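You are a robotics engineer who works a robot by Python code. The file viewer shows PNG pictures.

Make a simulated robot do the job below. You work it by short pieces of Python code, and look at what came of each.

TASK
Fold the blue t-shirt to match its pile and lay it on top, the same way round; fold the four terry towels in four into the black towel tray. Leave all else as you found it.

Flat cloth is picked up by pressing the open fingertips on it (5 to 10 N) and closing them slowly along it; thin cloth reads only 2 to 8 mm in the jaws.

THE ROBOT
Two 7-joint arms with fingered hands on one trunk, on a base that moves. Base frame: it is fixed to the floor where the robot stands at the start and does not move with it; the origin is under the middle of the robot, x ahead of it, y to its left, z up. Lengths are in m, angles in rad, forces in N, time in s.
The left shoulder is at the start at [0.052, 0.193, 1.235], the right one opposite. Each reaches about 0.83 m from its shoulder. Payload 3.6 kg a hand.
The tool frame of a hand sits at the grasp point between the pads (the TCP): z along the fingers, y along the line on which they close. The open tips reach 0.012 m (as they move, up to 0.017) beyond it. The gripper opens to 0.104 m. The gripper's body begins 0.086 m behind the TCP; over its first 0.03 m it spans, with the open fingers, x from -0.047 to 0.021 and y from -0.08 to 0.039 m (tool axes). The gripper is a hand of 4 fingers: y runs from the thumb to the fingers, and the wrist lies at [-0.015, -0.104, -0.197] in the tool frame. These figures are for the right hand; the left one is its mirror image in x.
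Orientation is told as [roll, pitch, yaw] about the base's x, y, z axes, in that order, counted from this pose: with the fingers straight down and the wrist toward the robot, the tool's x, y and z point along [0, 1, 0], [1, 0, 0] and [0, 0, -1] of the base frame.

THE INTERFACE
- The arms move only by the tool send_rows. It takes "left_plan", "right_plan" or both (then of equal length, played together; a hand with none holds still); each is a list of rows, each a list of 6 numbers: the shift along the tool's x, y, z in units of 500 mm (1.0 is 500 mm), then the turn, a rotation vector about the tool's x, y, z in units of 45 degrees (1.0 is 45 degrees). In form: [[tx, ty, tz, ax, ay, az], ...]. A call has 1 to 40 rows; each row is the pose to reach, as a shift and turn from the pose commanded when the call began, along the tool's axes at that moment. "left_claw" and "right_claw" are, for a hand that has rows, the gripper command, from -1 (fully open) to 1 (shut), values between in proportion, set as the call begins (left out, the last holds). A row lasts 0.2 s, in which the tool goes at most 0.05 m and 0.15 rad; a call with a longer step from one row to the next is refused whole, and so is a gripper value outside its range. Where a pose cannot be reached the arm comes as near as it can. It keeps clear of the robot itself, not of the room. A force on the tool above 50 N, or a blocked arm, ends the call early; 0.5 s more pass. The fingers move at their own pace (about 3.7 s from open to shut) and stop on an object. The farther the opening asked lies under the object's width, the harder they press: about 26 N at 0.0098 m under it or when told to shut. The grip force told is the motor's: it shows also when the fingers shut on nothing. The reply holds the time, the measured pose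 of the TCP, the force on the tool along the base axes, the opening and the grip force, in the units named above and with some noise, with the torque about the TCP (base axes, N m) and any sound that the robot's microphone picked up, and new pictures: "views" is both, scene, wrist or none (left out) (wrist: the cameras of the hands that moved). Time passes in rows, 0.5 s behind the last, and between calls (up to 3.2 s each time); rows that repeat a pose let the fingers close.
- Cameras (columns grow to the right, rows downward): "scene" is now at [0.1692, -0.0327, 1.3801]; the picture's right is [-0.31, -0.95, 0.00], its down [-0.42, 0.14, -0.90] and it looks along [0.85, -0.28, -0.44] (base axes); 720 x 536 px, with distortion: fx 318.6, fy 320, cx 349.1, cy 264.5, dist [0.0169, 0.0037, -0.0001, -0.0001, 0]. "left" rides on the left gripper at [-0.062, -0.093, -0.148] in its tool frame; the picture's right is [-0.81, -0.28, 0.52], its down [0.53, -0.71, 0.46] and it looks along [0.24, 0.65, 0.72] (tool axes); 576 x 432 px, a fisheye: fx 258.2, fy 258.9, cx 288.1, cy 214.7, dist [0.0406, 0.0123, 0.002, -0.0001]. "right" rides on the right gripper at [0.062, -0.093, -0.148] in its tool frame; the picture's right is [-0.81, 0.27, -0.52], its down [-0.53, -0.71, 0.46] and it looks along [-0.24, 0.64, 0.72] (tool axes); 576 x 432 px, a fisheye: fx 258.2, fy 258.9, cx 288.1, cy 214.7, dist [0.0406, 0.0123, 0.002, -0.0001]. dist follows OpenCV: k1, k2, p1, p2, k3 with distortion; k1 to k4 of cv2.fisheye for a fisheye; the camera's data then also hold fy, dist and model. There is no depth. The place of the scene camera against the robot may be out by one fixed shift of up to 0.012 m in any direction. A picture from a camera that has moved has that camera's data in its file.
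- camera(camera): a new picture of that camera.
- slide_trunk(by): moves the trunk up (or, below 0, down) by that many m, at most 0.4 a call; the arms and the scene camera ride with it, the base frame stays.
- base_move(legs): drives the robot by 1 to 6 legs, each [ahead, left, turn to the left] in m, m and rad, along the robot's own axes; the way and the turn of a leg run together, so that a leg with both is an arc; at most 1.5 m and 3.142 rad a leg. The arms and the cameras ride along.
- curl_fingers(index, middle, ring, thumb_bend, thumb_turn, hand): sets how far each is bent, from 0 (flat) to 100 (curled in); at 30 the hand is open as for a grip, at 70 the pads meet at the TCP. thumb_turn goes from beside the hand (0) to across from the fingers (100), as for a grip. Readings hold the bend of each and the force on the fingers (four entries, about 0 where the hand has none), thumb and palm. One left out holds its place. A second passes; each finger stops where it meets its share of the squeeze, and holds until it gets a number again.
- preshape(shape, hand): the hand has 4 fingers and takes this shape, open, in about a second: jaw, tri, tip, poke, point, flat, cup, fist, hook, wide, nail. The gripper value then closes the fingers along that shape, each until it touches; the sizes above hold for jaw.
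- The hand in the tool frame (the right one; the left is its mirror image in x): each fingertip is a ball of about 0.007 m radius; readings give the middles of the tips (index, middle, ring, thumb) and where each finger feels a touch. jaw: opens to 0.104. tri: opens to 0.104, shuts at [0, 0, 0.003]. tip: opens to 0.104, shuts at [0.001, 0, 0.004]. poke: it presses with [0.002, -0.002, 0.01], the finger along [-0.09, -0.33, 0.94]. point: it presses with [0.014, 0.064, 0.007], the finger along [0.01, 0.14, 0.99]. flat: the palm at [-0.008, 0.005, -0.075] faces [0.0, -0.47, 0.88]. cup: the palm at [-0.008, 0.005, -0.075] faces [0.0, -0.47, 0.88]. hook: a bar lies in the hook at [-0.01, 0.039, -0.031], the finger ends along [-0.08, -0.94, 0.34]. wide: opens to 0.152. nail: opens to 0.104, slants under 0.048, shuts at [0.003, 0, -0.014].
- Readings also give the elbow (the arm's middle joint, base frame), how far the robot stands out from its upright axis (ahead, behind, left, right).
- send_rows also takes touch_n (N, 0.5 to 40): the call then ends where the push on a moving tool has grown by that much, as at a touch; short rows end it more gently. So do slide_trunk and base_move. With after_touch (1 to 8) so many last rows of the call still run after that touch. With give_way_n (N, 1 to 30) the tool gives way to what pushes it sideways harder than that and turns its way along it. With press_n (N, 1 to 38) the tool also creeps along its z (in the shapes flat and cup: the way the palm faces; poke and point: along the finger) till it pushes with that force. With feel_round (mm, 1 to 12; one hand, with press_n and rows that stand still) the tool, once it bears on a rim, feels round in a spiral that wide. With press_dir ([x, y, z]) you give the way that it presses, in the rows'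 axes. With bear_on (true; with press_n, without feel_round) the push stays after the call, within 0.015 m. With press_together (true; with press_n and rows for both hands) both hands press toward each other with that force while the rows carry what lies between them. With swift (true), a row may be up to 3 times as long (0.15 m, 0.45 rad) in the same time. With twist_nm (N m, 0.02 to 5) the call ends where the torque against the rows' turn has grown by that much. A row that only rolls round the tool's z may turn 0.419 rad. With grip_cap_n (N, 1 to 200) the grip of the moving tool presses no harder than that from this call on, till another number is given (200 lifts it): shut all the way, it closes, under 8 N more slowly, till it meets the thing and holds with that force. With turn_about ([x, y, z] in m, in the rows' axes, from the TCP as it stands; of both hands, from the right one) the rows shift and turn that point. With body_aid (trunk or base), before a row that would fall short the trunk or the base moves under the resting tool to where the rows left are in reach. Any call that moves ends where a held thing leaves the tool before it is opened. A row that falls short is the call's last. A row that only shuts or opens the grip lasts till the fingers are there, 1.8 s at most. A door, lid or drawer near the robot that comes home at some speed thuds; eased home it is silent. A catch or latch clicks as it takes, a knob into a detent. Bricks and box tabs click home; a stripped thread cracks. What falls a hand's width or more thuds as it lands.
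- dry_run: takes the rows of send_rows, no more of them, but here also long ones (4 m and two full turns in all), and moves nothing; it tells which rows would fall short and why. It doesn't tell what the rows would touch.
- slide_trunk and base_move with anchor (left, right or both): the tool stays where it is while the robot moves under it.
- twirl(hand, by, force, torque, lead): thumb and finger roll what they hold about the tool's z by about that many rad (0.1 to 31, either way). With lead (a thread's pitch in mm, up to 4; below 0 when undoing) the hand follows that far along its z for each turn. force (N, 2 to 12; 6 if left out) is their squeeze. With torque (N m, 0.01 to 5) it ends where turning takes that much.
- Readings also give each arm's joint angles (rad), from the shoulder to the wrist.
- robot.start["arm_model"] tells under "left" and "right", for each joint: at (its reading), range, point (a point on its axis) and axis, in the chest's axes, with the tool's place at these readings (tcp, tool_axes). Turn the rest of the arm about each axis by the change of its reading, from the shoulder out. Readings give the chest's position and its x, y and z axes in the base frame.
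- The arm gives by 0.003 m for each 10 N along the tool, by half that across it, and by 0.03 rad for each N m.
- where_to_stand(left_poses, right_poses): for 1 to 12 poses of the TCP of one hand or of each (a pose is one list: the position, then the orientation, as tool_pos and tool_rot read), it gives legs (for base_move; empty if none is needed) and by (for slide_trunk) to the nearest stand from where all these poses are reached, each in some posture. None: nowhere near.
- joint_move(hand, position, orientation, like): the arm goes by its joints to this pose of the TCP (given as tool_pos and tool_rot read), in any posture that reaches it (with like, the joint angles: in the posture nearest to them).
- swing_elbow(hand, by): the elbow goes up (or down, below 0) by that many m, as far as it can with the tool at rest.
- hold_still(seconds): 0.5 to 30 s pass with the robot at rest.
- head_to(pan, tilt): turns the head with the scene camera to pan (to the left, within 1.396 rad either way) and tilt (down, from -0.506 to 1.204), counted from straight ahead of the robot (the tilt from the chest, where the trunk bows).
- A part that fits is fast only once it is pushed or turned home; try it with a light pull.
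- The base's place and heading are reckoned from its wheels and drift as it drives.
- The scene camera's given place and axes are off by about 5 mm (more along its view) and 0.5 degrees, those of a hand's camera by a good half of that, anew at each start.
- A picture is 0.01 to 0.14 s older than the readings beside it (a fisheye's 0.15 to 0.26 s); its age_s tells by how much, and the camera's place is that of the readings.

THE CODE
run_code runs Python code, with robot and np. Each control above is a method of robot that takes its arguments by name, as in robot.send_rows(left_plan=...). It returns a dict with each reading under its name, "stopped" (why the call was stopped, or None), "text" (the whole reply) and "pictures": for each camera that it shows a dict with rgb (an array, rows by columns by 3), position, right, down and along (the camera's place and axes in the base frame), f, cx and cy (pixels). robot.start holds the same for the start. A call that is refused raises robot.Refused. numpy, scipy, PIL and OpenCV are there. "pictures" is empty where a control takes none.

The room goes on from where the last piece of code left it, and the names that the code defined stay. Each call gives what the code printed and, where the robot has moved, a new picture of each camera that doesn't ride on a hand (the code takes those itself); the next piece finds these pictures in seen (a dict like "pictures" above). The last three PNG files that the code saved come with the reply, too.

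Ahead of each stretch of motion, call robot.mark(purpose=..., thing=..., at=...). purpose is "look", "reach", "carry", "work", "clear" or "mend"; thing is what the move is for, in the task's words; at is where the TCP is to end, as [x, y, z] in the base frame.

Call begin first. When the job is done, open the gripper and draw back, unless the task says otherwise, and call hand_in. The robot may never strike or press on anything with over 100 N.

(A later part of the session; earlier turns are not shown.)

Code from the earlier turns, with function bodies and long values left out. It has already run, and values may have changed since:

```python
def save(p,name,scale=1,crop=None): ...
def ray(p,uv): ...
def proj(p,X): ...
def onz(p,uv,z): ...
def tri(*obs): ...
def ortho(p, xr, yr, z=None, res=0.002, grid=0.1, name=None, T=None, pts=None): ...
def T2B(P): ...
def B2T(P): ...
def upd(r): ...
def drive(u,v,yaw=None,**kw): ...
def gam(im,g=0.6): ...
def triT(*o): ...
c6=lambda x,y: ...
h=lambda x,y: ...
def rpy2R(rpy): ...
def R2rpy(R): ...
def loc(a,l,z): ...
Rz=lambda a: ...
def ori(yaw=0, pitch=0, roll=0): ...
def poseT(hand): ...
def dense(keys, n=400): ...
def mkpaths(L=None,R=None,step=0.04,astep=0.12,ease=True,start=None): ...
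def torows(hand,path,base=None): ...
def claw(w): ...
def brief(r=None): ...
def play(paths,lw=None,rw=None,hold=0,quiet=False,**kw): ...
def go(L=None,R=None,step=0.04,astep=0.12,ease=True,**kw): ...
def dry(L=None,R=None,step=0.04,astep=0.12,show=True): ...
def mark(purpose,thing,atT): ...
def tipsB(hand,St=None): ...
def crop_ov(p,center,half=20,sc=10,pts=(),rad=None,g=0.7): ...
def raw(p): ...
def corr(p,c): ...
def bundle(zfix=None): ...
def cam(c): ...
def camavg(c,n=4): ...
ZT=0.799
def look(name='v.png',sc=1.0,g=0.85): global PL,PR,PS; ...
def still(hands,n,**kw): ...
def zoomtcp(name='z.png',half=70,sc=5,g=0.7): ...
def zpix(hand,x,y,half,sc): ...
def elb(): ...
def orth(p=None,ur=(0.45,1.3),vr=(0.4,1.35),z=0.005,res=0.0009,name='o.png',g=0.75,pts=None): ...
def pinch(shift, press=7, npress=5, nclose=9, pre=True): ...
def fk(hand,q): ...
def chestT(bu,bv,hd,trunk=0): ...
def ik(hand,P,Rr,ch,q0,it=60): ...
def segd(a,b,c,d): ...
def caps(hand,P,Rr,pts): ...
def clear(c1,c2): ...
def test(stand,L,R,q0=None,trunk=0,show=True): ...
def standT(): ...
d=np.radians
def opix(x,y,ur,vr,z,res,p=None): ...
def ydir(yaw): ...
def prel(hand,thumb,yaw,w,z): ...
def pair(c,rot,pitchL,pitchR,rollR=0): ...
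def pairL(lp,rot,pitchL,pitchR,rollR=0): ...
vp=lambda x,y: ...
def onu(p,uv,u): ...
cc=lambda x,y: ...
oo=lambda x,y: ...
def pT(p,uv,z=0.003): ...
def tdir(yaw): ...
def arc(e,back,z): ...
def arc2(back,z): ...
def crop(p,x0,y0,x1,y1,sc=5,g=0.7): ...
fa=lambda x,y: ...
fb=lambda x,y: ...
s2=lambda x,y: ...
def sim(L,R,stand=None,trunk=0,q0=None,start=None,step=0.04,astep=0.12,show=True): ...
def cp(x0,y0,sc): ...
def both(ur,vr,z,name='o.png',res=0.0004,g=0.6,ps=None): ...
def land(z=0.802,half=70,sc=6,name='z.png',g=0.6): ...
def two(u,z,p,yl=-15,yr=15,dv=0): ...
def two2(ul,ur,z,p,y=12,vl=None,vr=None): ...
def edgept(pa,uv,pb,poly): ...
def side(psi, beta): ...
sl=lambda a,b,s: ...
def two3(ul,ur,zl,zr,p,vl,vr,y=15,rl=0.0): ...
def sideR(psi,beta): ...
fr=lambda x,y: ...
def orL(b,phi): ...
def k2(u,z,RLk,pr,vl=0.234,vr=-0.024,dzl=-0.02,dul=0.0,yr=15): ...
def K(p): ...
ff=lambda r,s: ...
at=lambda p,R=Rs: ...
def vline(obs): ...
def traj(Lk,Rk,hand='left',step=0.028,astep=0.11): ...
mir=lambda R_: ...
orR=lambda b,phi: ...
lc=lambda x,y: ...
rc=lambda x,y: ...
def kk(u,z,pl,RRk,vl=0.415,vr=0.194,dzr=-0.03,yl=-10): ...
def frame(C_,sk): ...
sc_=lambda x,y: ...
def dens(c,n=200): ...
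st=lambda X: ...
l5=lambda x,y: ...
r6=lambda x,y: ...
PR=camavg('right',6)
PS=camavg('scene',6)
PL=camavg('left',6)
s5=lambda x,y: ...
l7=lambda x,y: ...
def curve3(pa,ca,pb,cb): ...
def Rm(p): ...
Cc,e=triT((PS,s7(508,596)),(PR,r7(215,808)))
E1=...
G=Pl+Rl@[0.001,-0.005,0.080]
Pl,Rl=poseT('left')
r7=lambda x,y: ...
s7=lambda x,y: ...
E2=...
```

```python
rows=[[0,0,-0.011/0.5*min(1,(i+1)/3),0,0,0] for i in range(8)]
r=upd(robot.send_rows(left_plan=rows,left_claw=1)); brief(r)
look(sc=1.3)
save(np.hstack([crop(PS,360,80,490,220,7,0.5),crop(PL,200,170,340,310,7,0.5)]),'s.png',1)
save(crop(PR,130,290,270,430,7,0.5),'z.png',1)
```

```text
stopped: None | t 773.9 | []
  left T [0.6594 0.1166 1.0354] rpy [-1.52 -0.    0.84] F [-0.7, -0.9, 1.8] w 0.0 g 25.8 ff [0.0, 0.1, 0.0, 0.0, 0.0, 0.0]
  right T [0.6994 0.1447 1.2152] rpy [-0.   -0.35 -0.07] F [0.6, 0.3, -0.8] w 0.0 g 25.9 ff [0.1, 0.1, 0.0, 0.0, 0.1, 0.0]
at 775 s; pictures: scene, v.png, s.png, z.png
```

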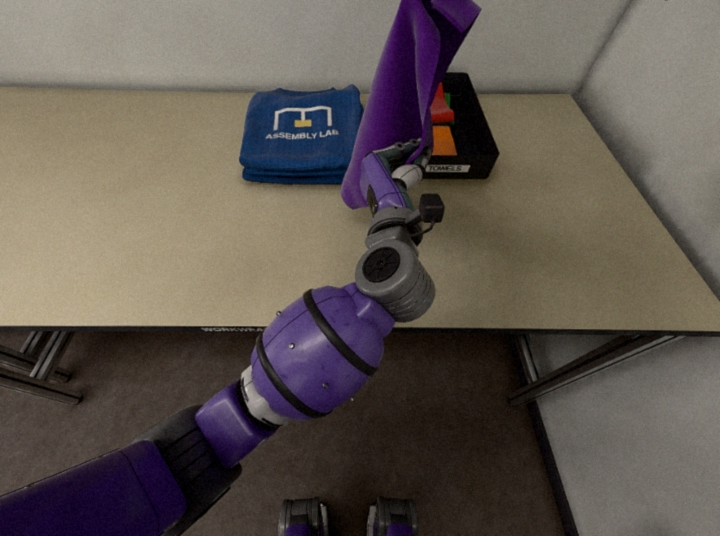

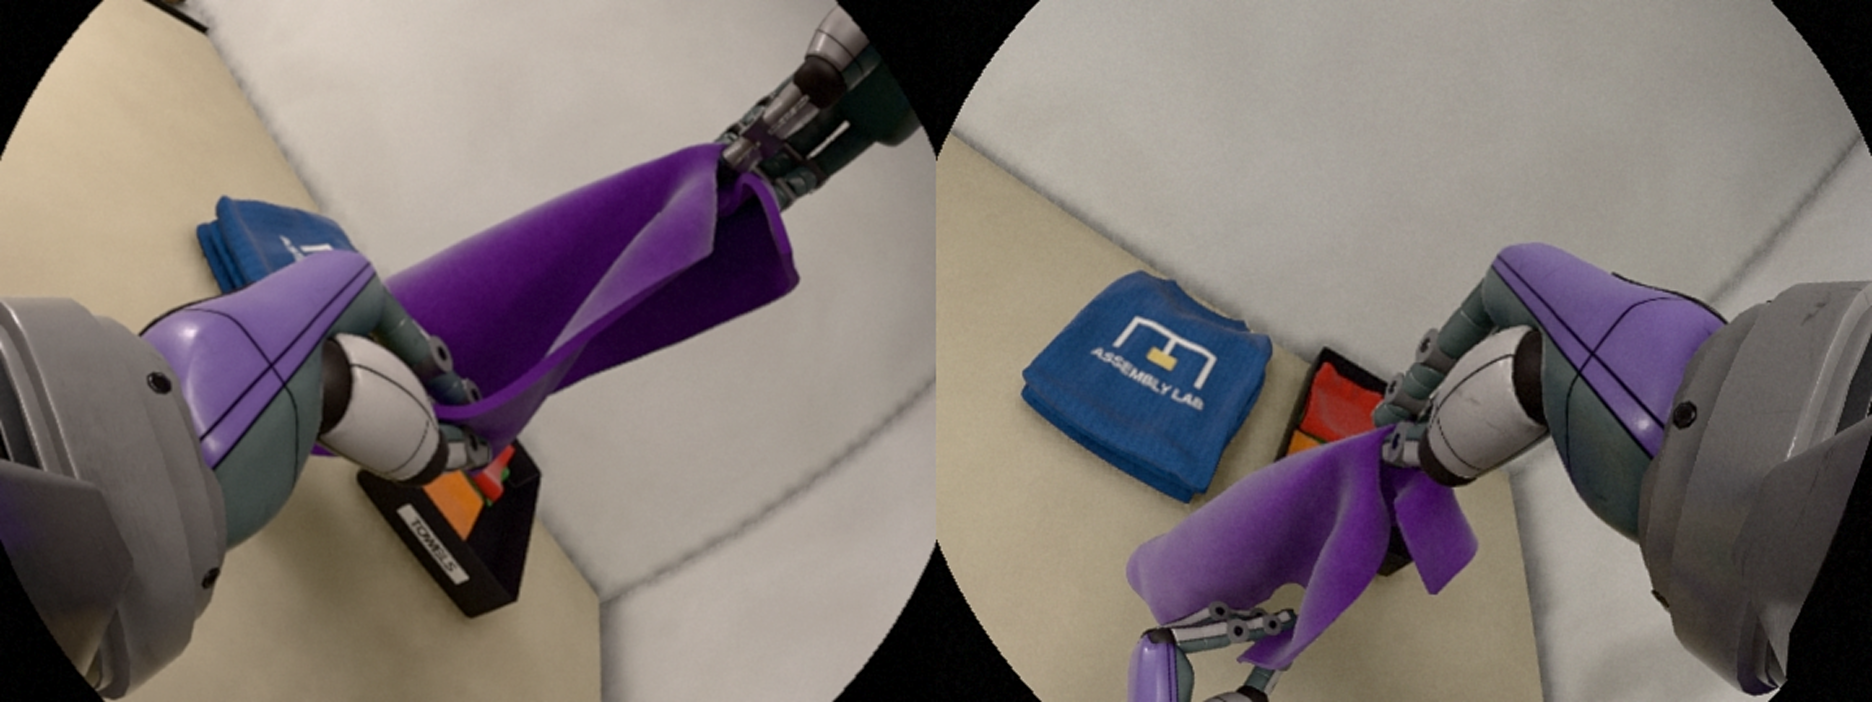

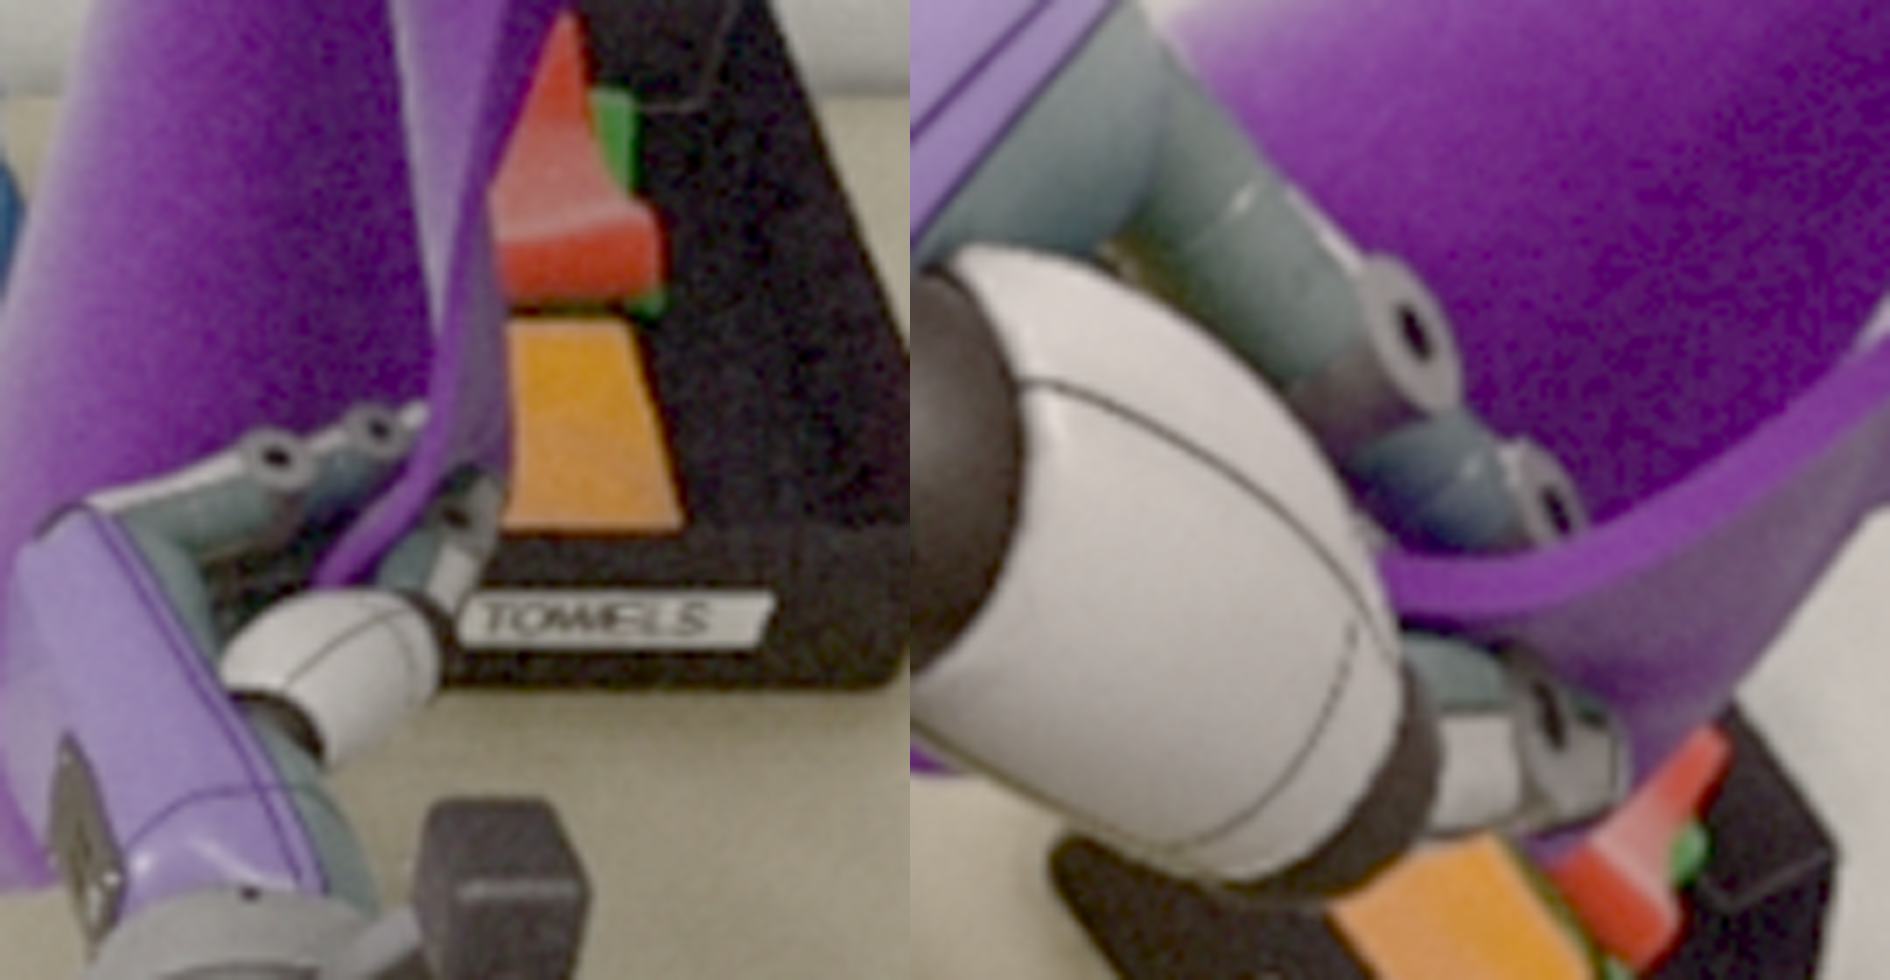

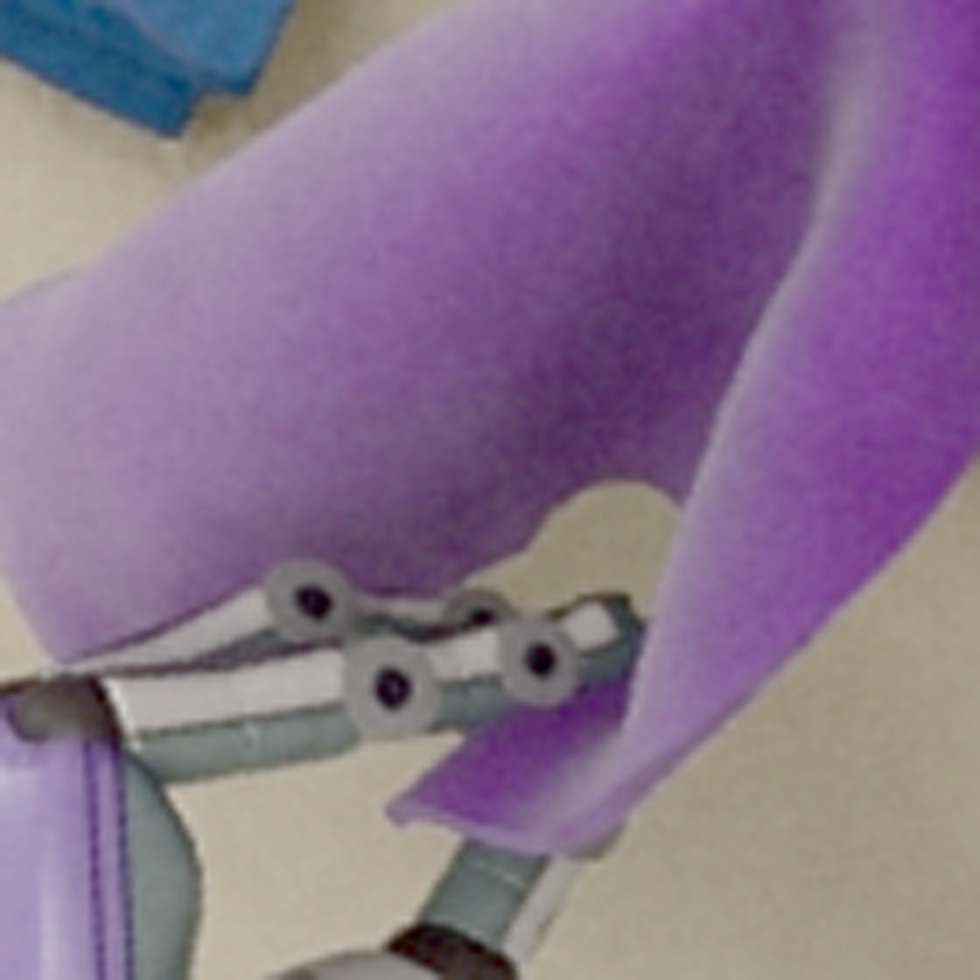

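```python
Pl,Rl=poseT('left'); Pr,Rr_=poseT('right')
RL1=ori(d(-22),-0.3); RR1=ori(d(8),-0.3)
Lk=[((0.635,0.185,1.04),sl(Rl,RL1,0.2)),((0.615,0.265,1.06),sl(Rl,RL1,0.5)),((0.605,0.325,1.10),sl(Rl,RL1,0.8)),((0.60,0.35,1.125),RL1)]
Rk=[((0.685,0.145,1.21),sl(Rr_,RR1,0.25)),((0.66,0.15,1.195),sl(Rr_,RR1,0.5)),((0.625,0.155,1.165),sl(Rr_,RR1,0.8)),((0.60,0.162,1.12),RR1)]
pa=mkpaths(Lk,Rk,0.028,0.11); print(np.round([np.linalg.norm(a[0]-b[0]) for a,b in zip(pa['left'],pa['right'])],3))
q=sim(Lk,Rk,step=0.028,astep=0.11); t=dry(Lk,Rk,step=0.028,astep=0.11)
def k3(u,z,p,vl=0.35,vr=0.162,dzr=-0.005): return ((u,vl,z),ori(d(-22),p)),((u,vr,z+dzr),ori(d(8),p))
lay=[k3(0.56,1.085,-0.2),k3(0.58,1.055,-0.15),k3(0.64,1.04,-0.15),k3(0.71,0.98,-0.15),k3(0.77,0.905,-0.2),k3(0.74,0.915,-0.25),k3(0.69,0.90,-0.3),k3(0.655,0.867,-0.35),k3(0.63,0.835,-0.4)]
La=Lk+[k[0] for k in lay]; Ra=Rk+[k[1] for k in lay]
sim(La,Ra,step=0.028,astep=0.11)
print(np.round(traj(La,Ra,'left')[::3],2))
```

```text
[0.185 0.183 0.182 0.182 0.182 0.182 0.182 0.183 0.183 0.182 0.182 0.182 0.183 0.184 0.186 0.188 0.188]
sim: max err [0.     0.0002] min clear 0.093 min elbow z [0.9373 1.1739] R elbow v min -0.14 j4 max [2.45 2.37] q end [ 1.5  1.1 -0.9  2.4  0.9 -1.3  0.9] [ 1.7  0.7 -1.1  2.4  0.7 -1.7  1.2]
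17 rows: every row is in reach
sim: max err [0.     0.0002] min clear 0.084 min elbow z [0.9373 1.027 ] R elbow v min -0.15 j4 max [2.48 2.45] q end [ 0.8  0.9 -1.   1.9 -0.  -0.6  1. ] [ 1.   0.7 -1.4  1.9 -0.3 -1.1  1.4]
[[ 0.63  0.05 -0.89  1.9  -0.93 -0.98  2.49  0.28  0.41  0.94  0.  ]
 [ 0.68  0.37 -0.87  2.19 -0.56 -1.03  2.12  0.29  0.51  0.96  0.  ]
 [ 0.82  0.67 -0.86  2.36 -0.2  -1.09  1.87  0.32  0.59  1.01  0.  ]
 [ 1.03  0.92 -0.86  2.44  0.19 -1.1   1.62  0.33  0.65  1.08  0.  ]
 [ 1.28  1.06 -0.88  2.44  0.6  -1.13  1.28  0.34  0.68  1.14  0.  ]
 [ 1.52  1.07 -0.91  2.39  0.9  -1.26  0.92  0.35  0.68  1.18  0.  ]
 [ 1.47  1.08 -0.97  2.48  0.9  -1.34  0.94  0.35  0.68  1.17  0.  ]
 [ 1.45  0.96 -1.04  2.19  0.87 -1.24  0.78  0.37  0.66  1.15  0.  ]
 [ 1.42  0.84 -1.09  1.9   0.81 -1.08  0.65  0.39  0.63  1.13  0.  ]
 [ 1.37  0.72 -1.13  1.6   0.76 -0.87  0.54  0.41  0.6   1.11  0.  ]
 [ 1.23  0.79 -1.1   1.74  0.56 -0.78  0.68  0.38  0.62  1.09  0.  ]
 [ 0.94  0.88 -1.04  1.94  0.19 -0.71  0.91  0.32  0.64  1.06  0.  ]]
at 775 s; pictures: scene
```

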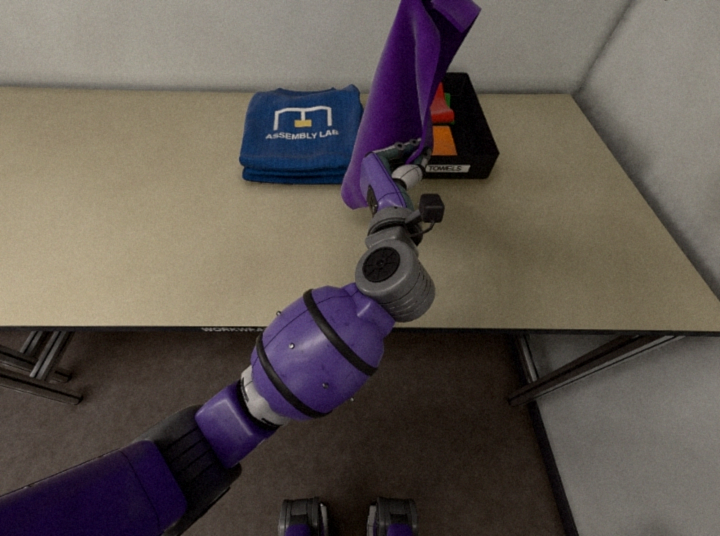

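```python
mark('carry','purple terry towel',Lk[-1][0])
r=go(Lk,Rk,step=0.026,astep=0.11,hold=1); elb()
for i in range(3): robot.camera(camera='scene')
look(sc=1.3)
save(crop(PS,180,40,560,330,3,0.65),'s.png',1)
```

```text
stopped: None | t 778.7 | []
  left T [0.5996 0.3499 1.1248] rpy [-0.   -0.3  -0.38] F [0.5, -0.4, 0.2] w 0.0 g 26.1 ff [0.1, 0.0, 0.0, 0.1, 0.0, 0.0]
  right T [0.5996 0.1622 1.1209] rpy [ 0.   -0.3   0.14] F [0.2, 0.9, -0.2] w 0.0 g 26.1 ff [0.1, 0.1, 0.1, 0.1, 0.0, 0.0]
  elbows T [0.3522 0.6719 1.181 ] [ 0.4313 -0.1436  1.1721]
at 780 s; pictures: scene, v.png, s.png
```

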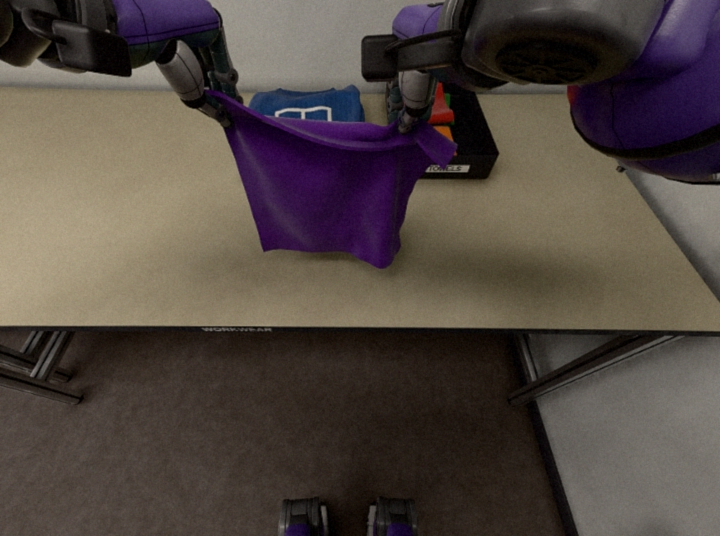

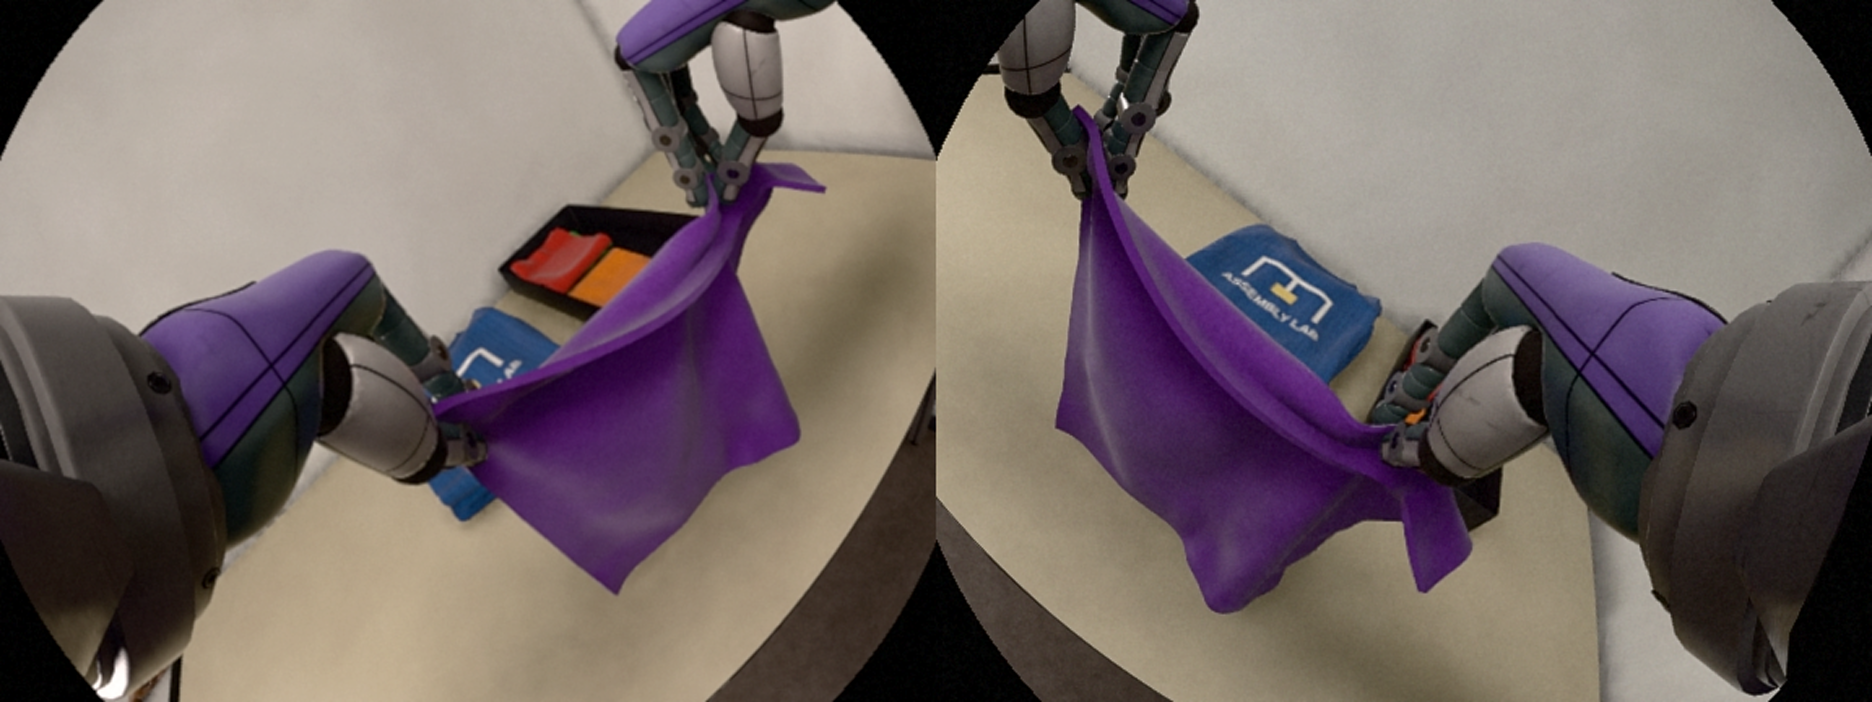

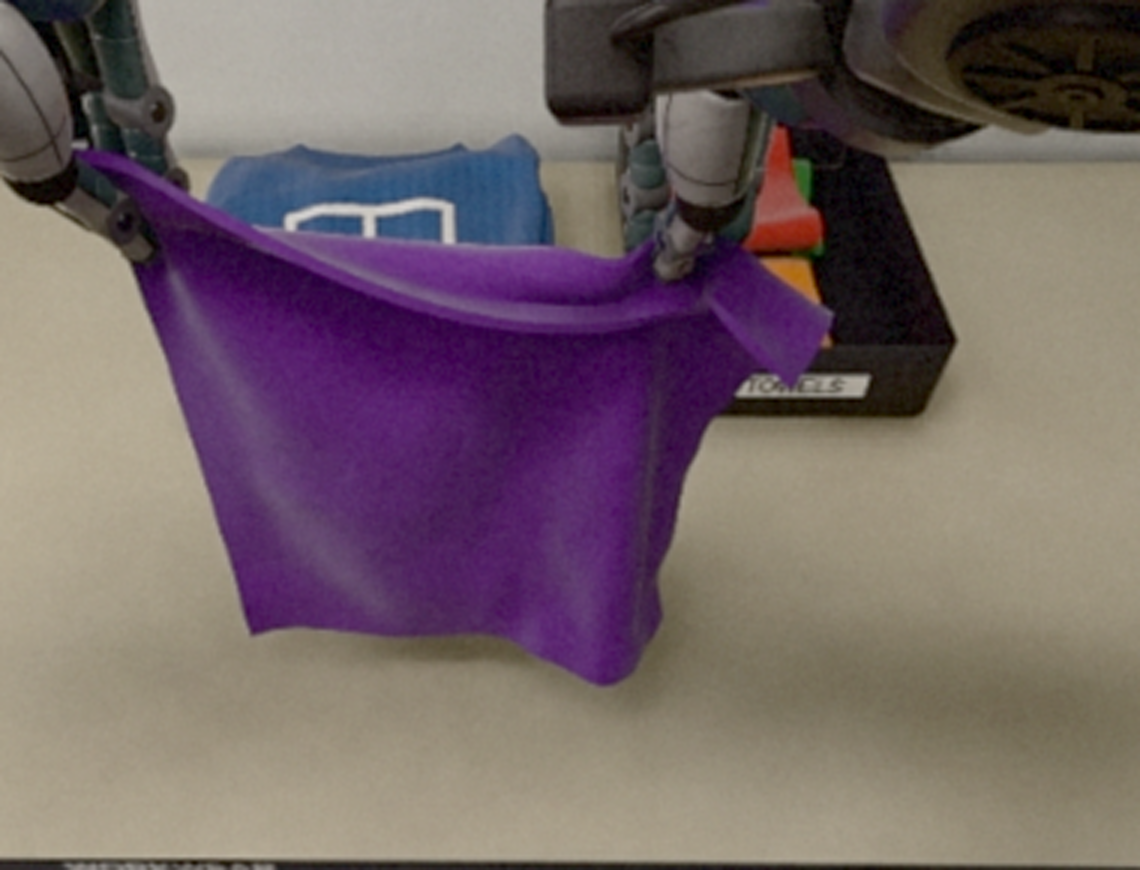

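```python
s3=lambda x,y:(180+x/3,40+y/3)
print('D',triT((PS,s3(252,634)),(PL,lc(617,595)),(PR,rc(1057,427))))
print('wave',triT((PS,s3(603,686)),(PL,lc(798,441)),(PR,rc(1222,612))))
print('A?',triT((PS,s3(661,618)),(PR,rc(1277,585))))
print('B',triT((PS,s3(790,391)),(PR,rc(1423,593)),(PL,lc(825,189))))
print('bottom'); E=curve3(PS,[s3(*p) for p in [(300,627),(400,636),(490,636),(550,662),(635,665)]],PR,[rc(*p) for p in [(1057,427),(1090,450),(1130,492),(1180,540),(1195,580),(1222,612),(1250,603),(1277,585)]])
print('side'); E=curve3(PS,[s3(*p) for p in [(657,575),(680,500),(705,430),(740,385)]],PR,[rc(*p) for p in [(1277,585),(1290,563),(1320,545),(1355,524),(1400,520)]])
save(np.hstack([crop(PS,340,150,440,290,7,0.5),crop(PR,140,270,310,410,7,0.5)]),'s.png',1)
```

```text
D (array([0.6081, 0.3707, 0.8609]), [[0.1, -0.0], [-0.5, -0.5], [-0.6, 0.5]])
wave (array([0.5683, 0.1603, 0.8626]), [[1.9, 0.2], [-0.9, -1.1], [-3.0, -0.5]])
A? (array([0.6226, 0.1239, 0.8555]), [[0.1, 0.0], [-0.1, -0.1]])
B (array([0.5523, 0.114 , 1.0876]), [[0.5, -1.3], [0.1, 0.1], [0.7, 1.3]])
bottom
[0.614 0.343 0.86 ] 0.6 11
[0.615 0.285 0.849] 0.9 36
[0.603 0.229 0.864] 0.6 59
[0.583 0.194 0.866] 0.6 77
[0.588 0.143 0.855] 0.3 104
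side
[0.611 0.135 0.91 ] 0.0 11
[0.64  0.123 0.94 ] 0.0 53
[0.64  0.118 0.989] 0.2 87
[0.632 0.109 1.024] 0.4 115
at 780 s; pictures: s.png
```

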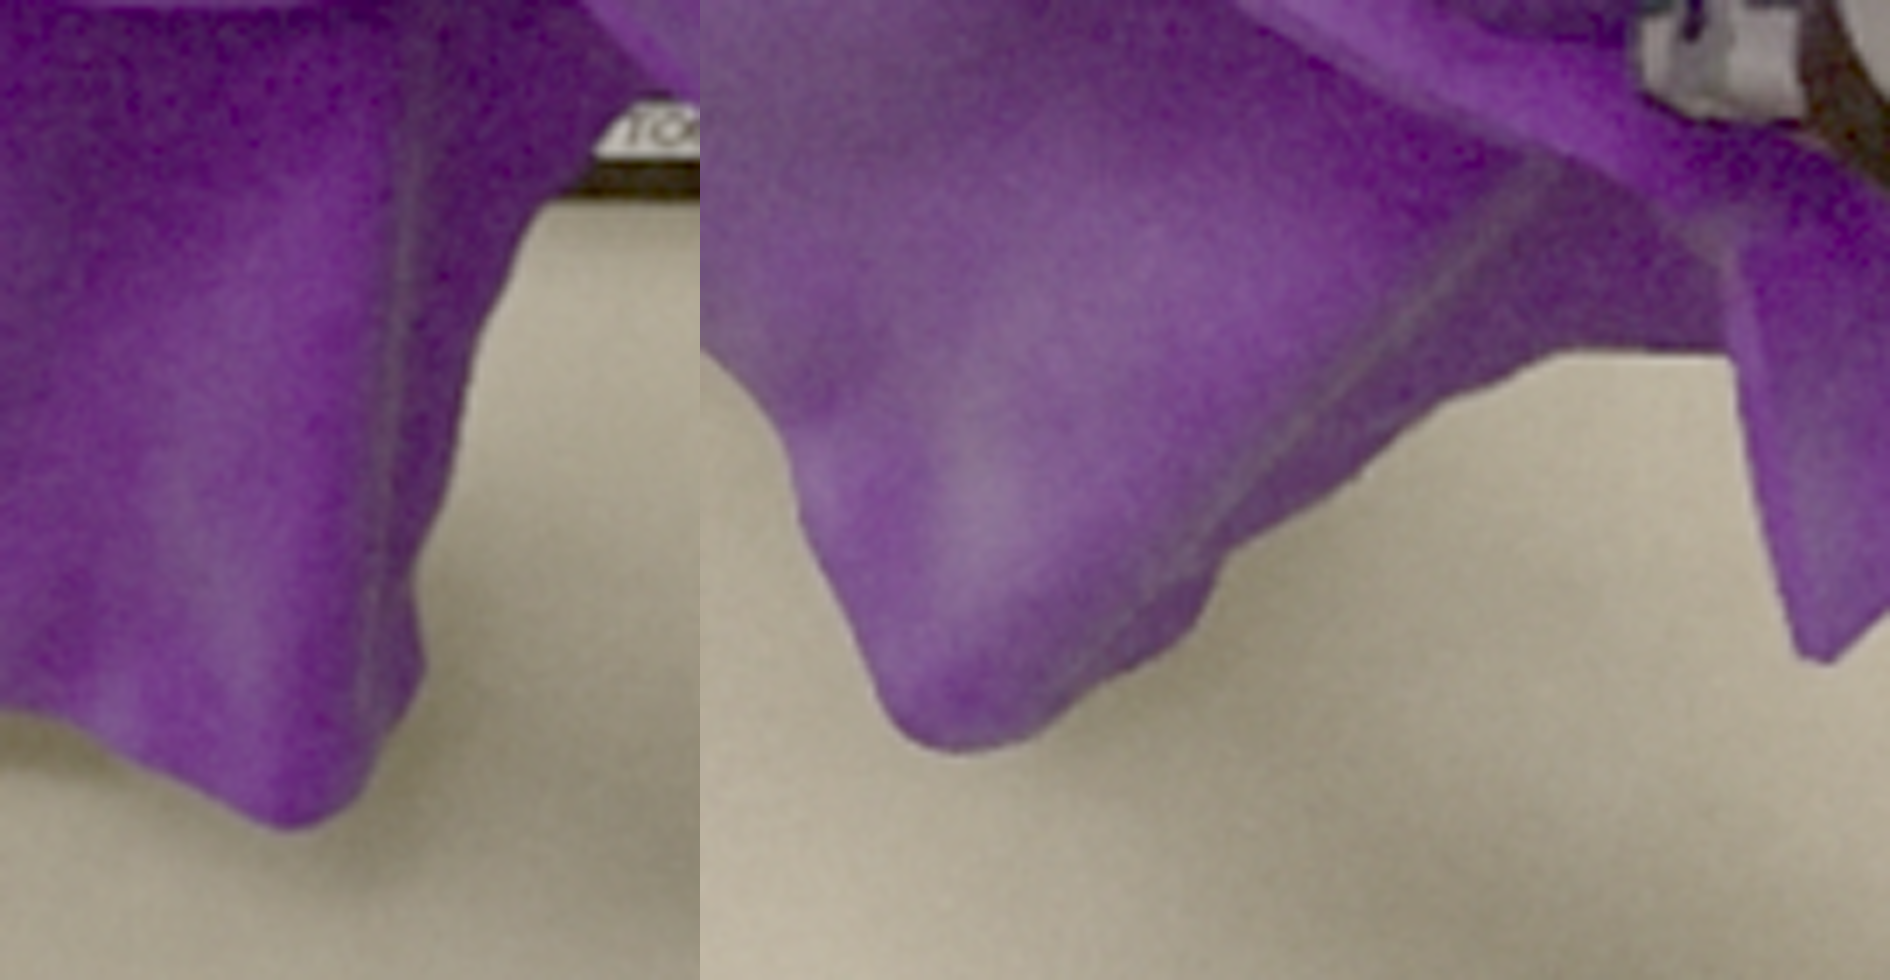

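```python
def k3(u,z,p,dv=0,dzr=-0.003,sp=0.19): return ((u,0.351+dv,z),ori(d(-22),p)),((u,0.351+dv-sp,z+dzr),ori(d(8),p))
ks=[k3(0.58,1.103,-0.24),k3(0.57,1.075,-0.18),k3(0.58,1.05,-0.15,0.008),k3(0.607,1.036,-0.12,0.035),k3(0.645,1.03,-0.1,0.06)]
Lk=[k[0] for k in ks]; Rk=[k[1] for k in ks]
sim(Lk,Rk,step=0.015,astep=0.08); t=dry(Lk,Rk,step=0.015,astep=0.08)
if 'every row' in t:
    mark('work','purple terry towel: first fold',Lk[-1][0])
    r=go(Lk,Rk,step=0.015,astep=0.08,hold=1); elb()
    look(sc=1.3)
    save(crop(PS,150,80,470,330,3.5,0.65),'s.png',1)
```

```text
sim: max err [0.0003 0.0003] min clear 0.083 min elbow z [1.1634 1.1357] R elbow v min -0.15 j4 max [2.45 2.42] q end [ 1.4  1.1 -1.   2.1  1.  -1.1  0.6] [ 1.6  0.5 -1.2  2.   0.6 -1.6  1.2]
13 rows: every row is in reach
stopped: None | t 783.2 | []
  left T [0.6459 0.4115 1.0301] rpy [ 0.   -0.11 -0.38] F [1.0, -0.8, -0.2] w 0.0 g 26.4 ff [0.1, 0.1, 0.0, 0.0, 0.0, 0.0]
  right T [0.6446 0.2217 1.0272] rpy [ 0.   -0.1   0.14] F [0.1, 1.3, -0.2] w 0.0 g 25.4 ff [0.1, 0.0, 0.0, 0.0, 0.1, 0.0]
  elbows T [0.338  0.6769 1.163 ] [ 0.4558 -0.0819  1.139 ]
at 783 s; pictures: scene, v.png, s.png
```

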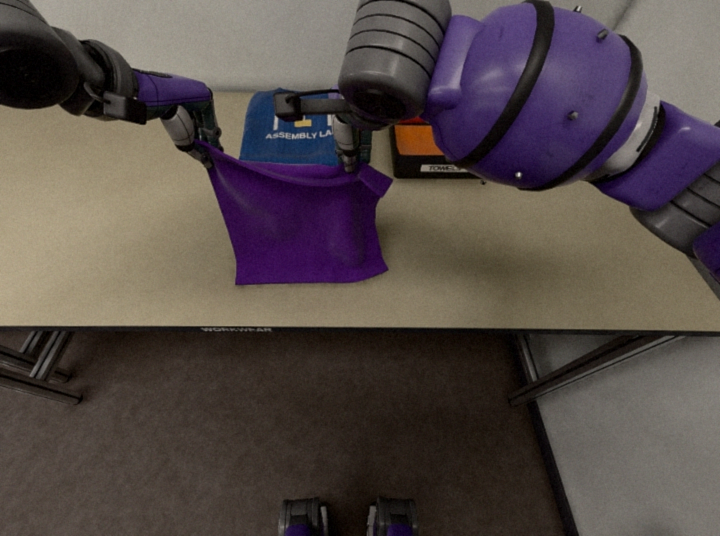

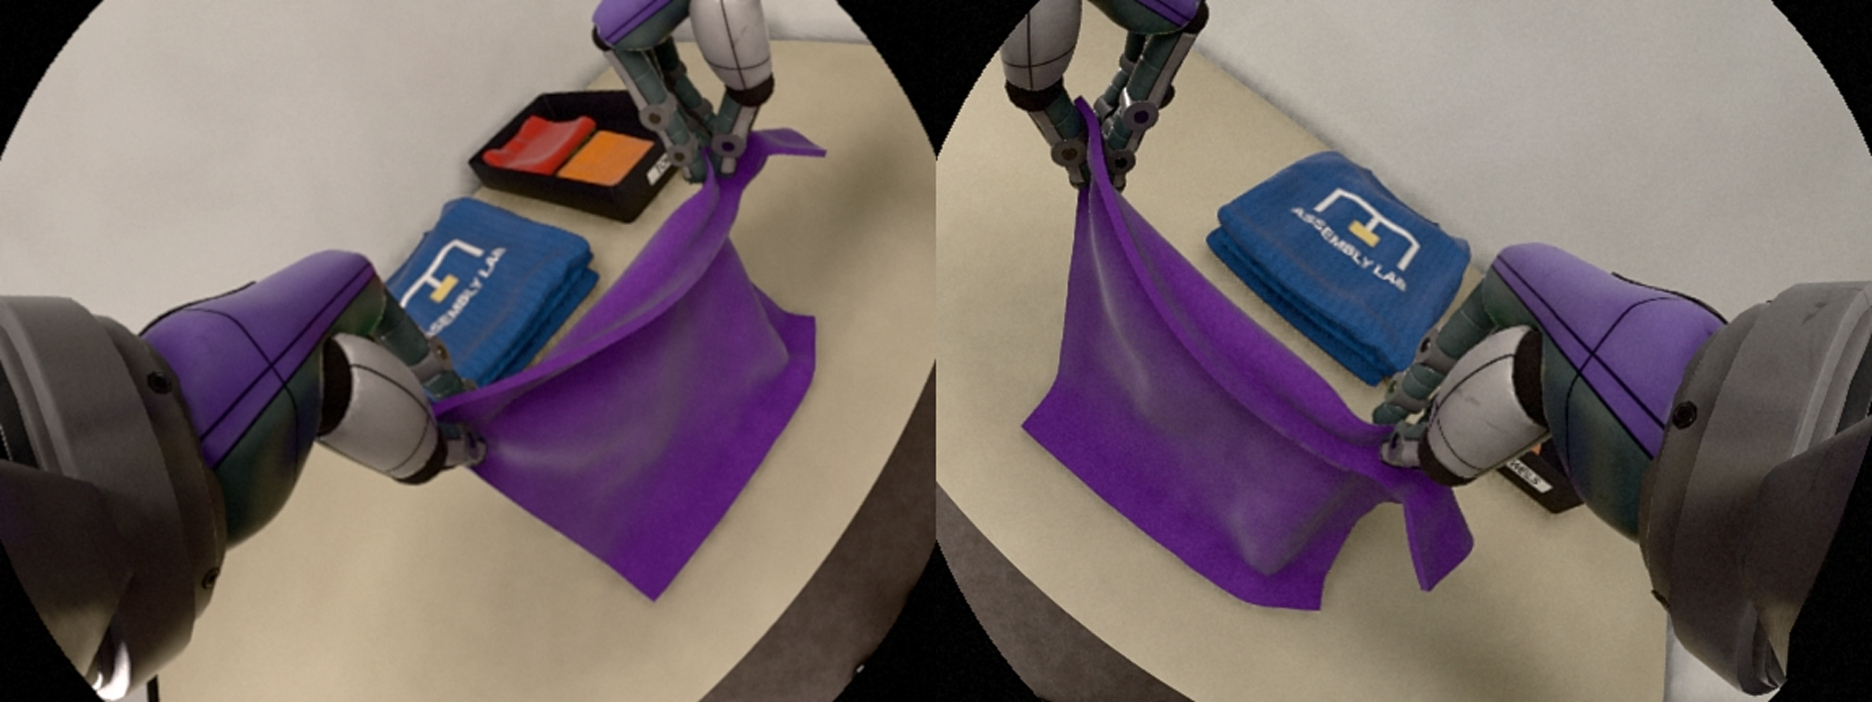

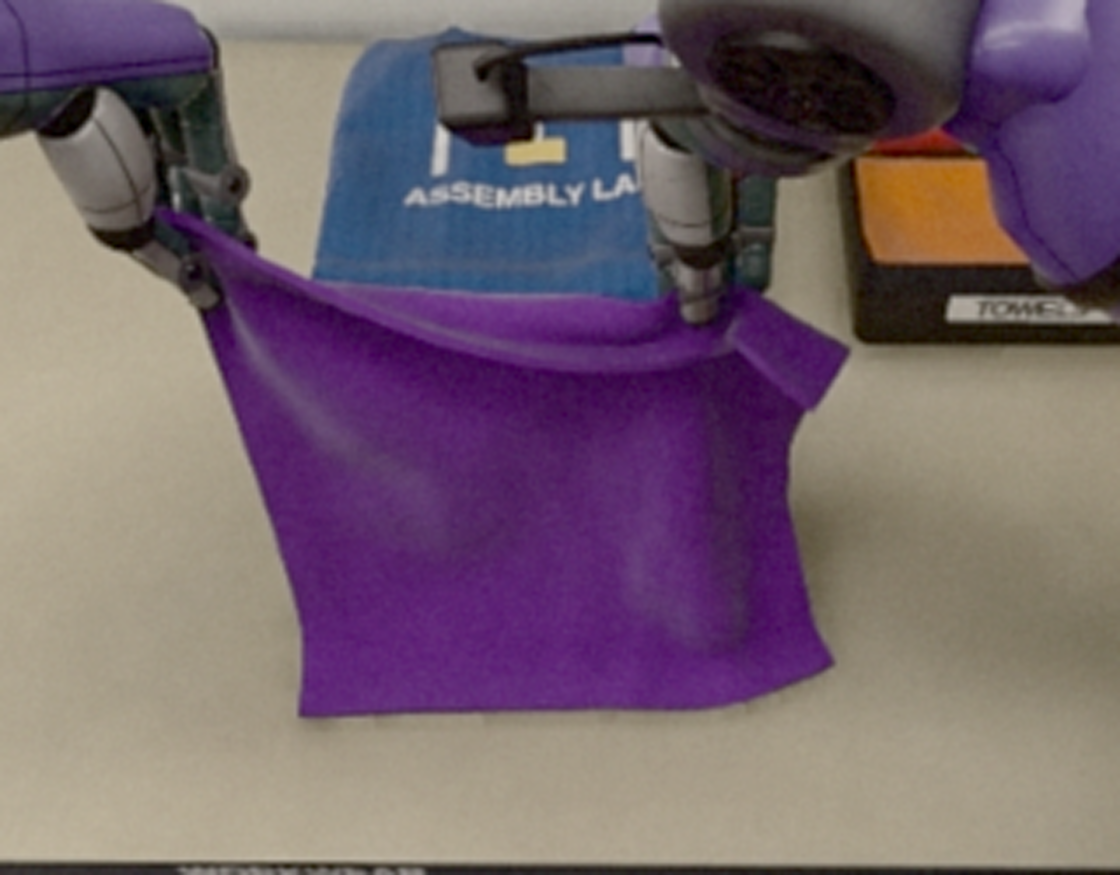

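```python
s35=lambda x,y:(150+x/3.5,80+y/3.5)
D_=triT((PS,s35(300,716)),(PL,lc(655,601)),(PR,rc(1023,427))); A_=triT((PS,s35(833,663)),(PL,lc(815,318)),(PR,rc(1321,609)))
print(D_,A_,pT(PS,s35(720,708),0.004),pT(PS,s35(500,711),0.004))
e=0.5*(D_[0][0]+A_[0][0]); print(e)
```

```text
(array([0.5761, 0.4312, 0.7993]), [[0.7, -0.1], [-0.9, 0.1], [-0.8, 0.4]]) (array([0.608 , 0.1414, 0.8   ]), [[0.4, -0.2], [-0.6, -0.5], [-1.2, 0.6]]) [0.5771 0.2059 0.803 ] [0.576  0.3244 0.803 ]
0.5920291598486035
at 783 s; pictures: none, as the robot has not moved
```

```python
print('pile near edge',pT(PS,(250,160),0.0) if False else '', pT(PS,s35(862,341),0.0))
ks=[k3(0.682,1.027,-0.1,0.06),k3(0.733,0.975,-0.12,0.06),k3(0.776,0.906,-0.15,0.06)]
Lk=[k[0] for k in ks]; Rk=[k[1] for k in ks]
sim(Lk,Rk,step=0.018,astep=0.08); t=dry(Lk,Rk,step=0.018,astep=0.08)
if 'every row' in t:
    mark('work','purple terry towel: first fold',Lk[-1][0])
    r=go(Lk,Rk,step=0.018,astep=0.08,hold=1); elb()
    look(sc=1.3)
    save(crop(PS,150,80,470,330,3.5,0.65),'s.png',1)
```

```text
pile near edge  [0.8719 0.1023 0.799 ]
sim: max err [0.0002 0.0002] min clear 0.082 min elbow z [1.1086 1.1019] R elbow v min -0.08 j4 max [2.05 1.96] q end [ 1.4  0.7 -1.1  1.4  1.  -0.8  0.3] [ 1.5  0.3 -1.3  1.3  0.5 -1.   1. ]
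12 rows: every row is in reach
stopped: None | t 786.2 | []
  left T [0.7752 0.4106 0.9047] rpy [-0.   -0.15 -0.39] F [0.7, -1.0, 0.0] w 0.0 g 26.2 ff [0.0, 0.0, 0.0, 0.0, 0.1, 0.0]
  right T [0.776  0.221  0.9023] rpy [ 0.   -0.14  0.14] F [0.0, 1.1, 0.1] w 0.0 g 26.0 ff [0.0, 0.0, 0.0, 0.0, 0.1, 0.0]
  elbows T [0.4    0.6014 1.109 ] [ 0.4561 -0.029   1.1   ]
at 787 s; pictures: scene, v.png, s.png
```

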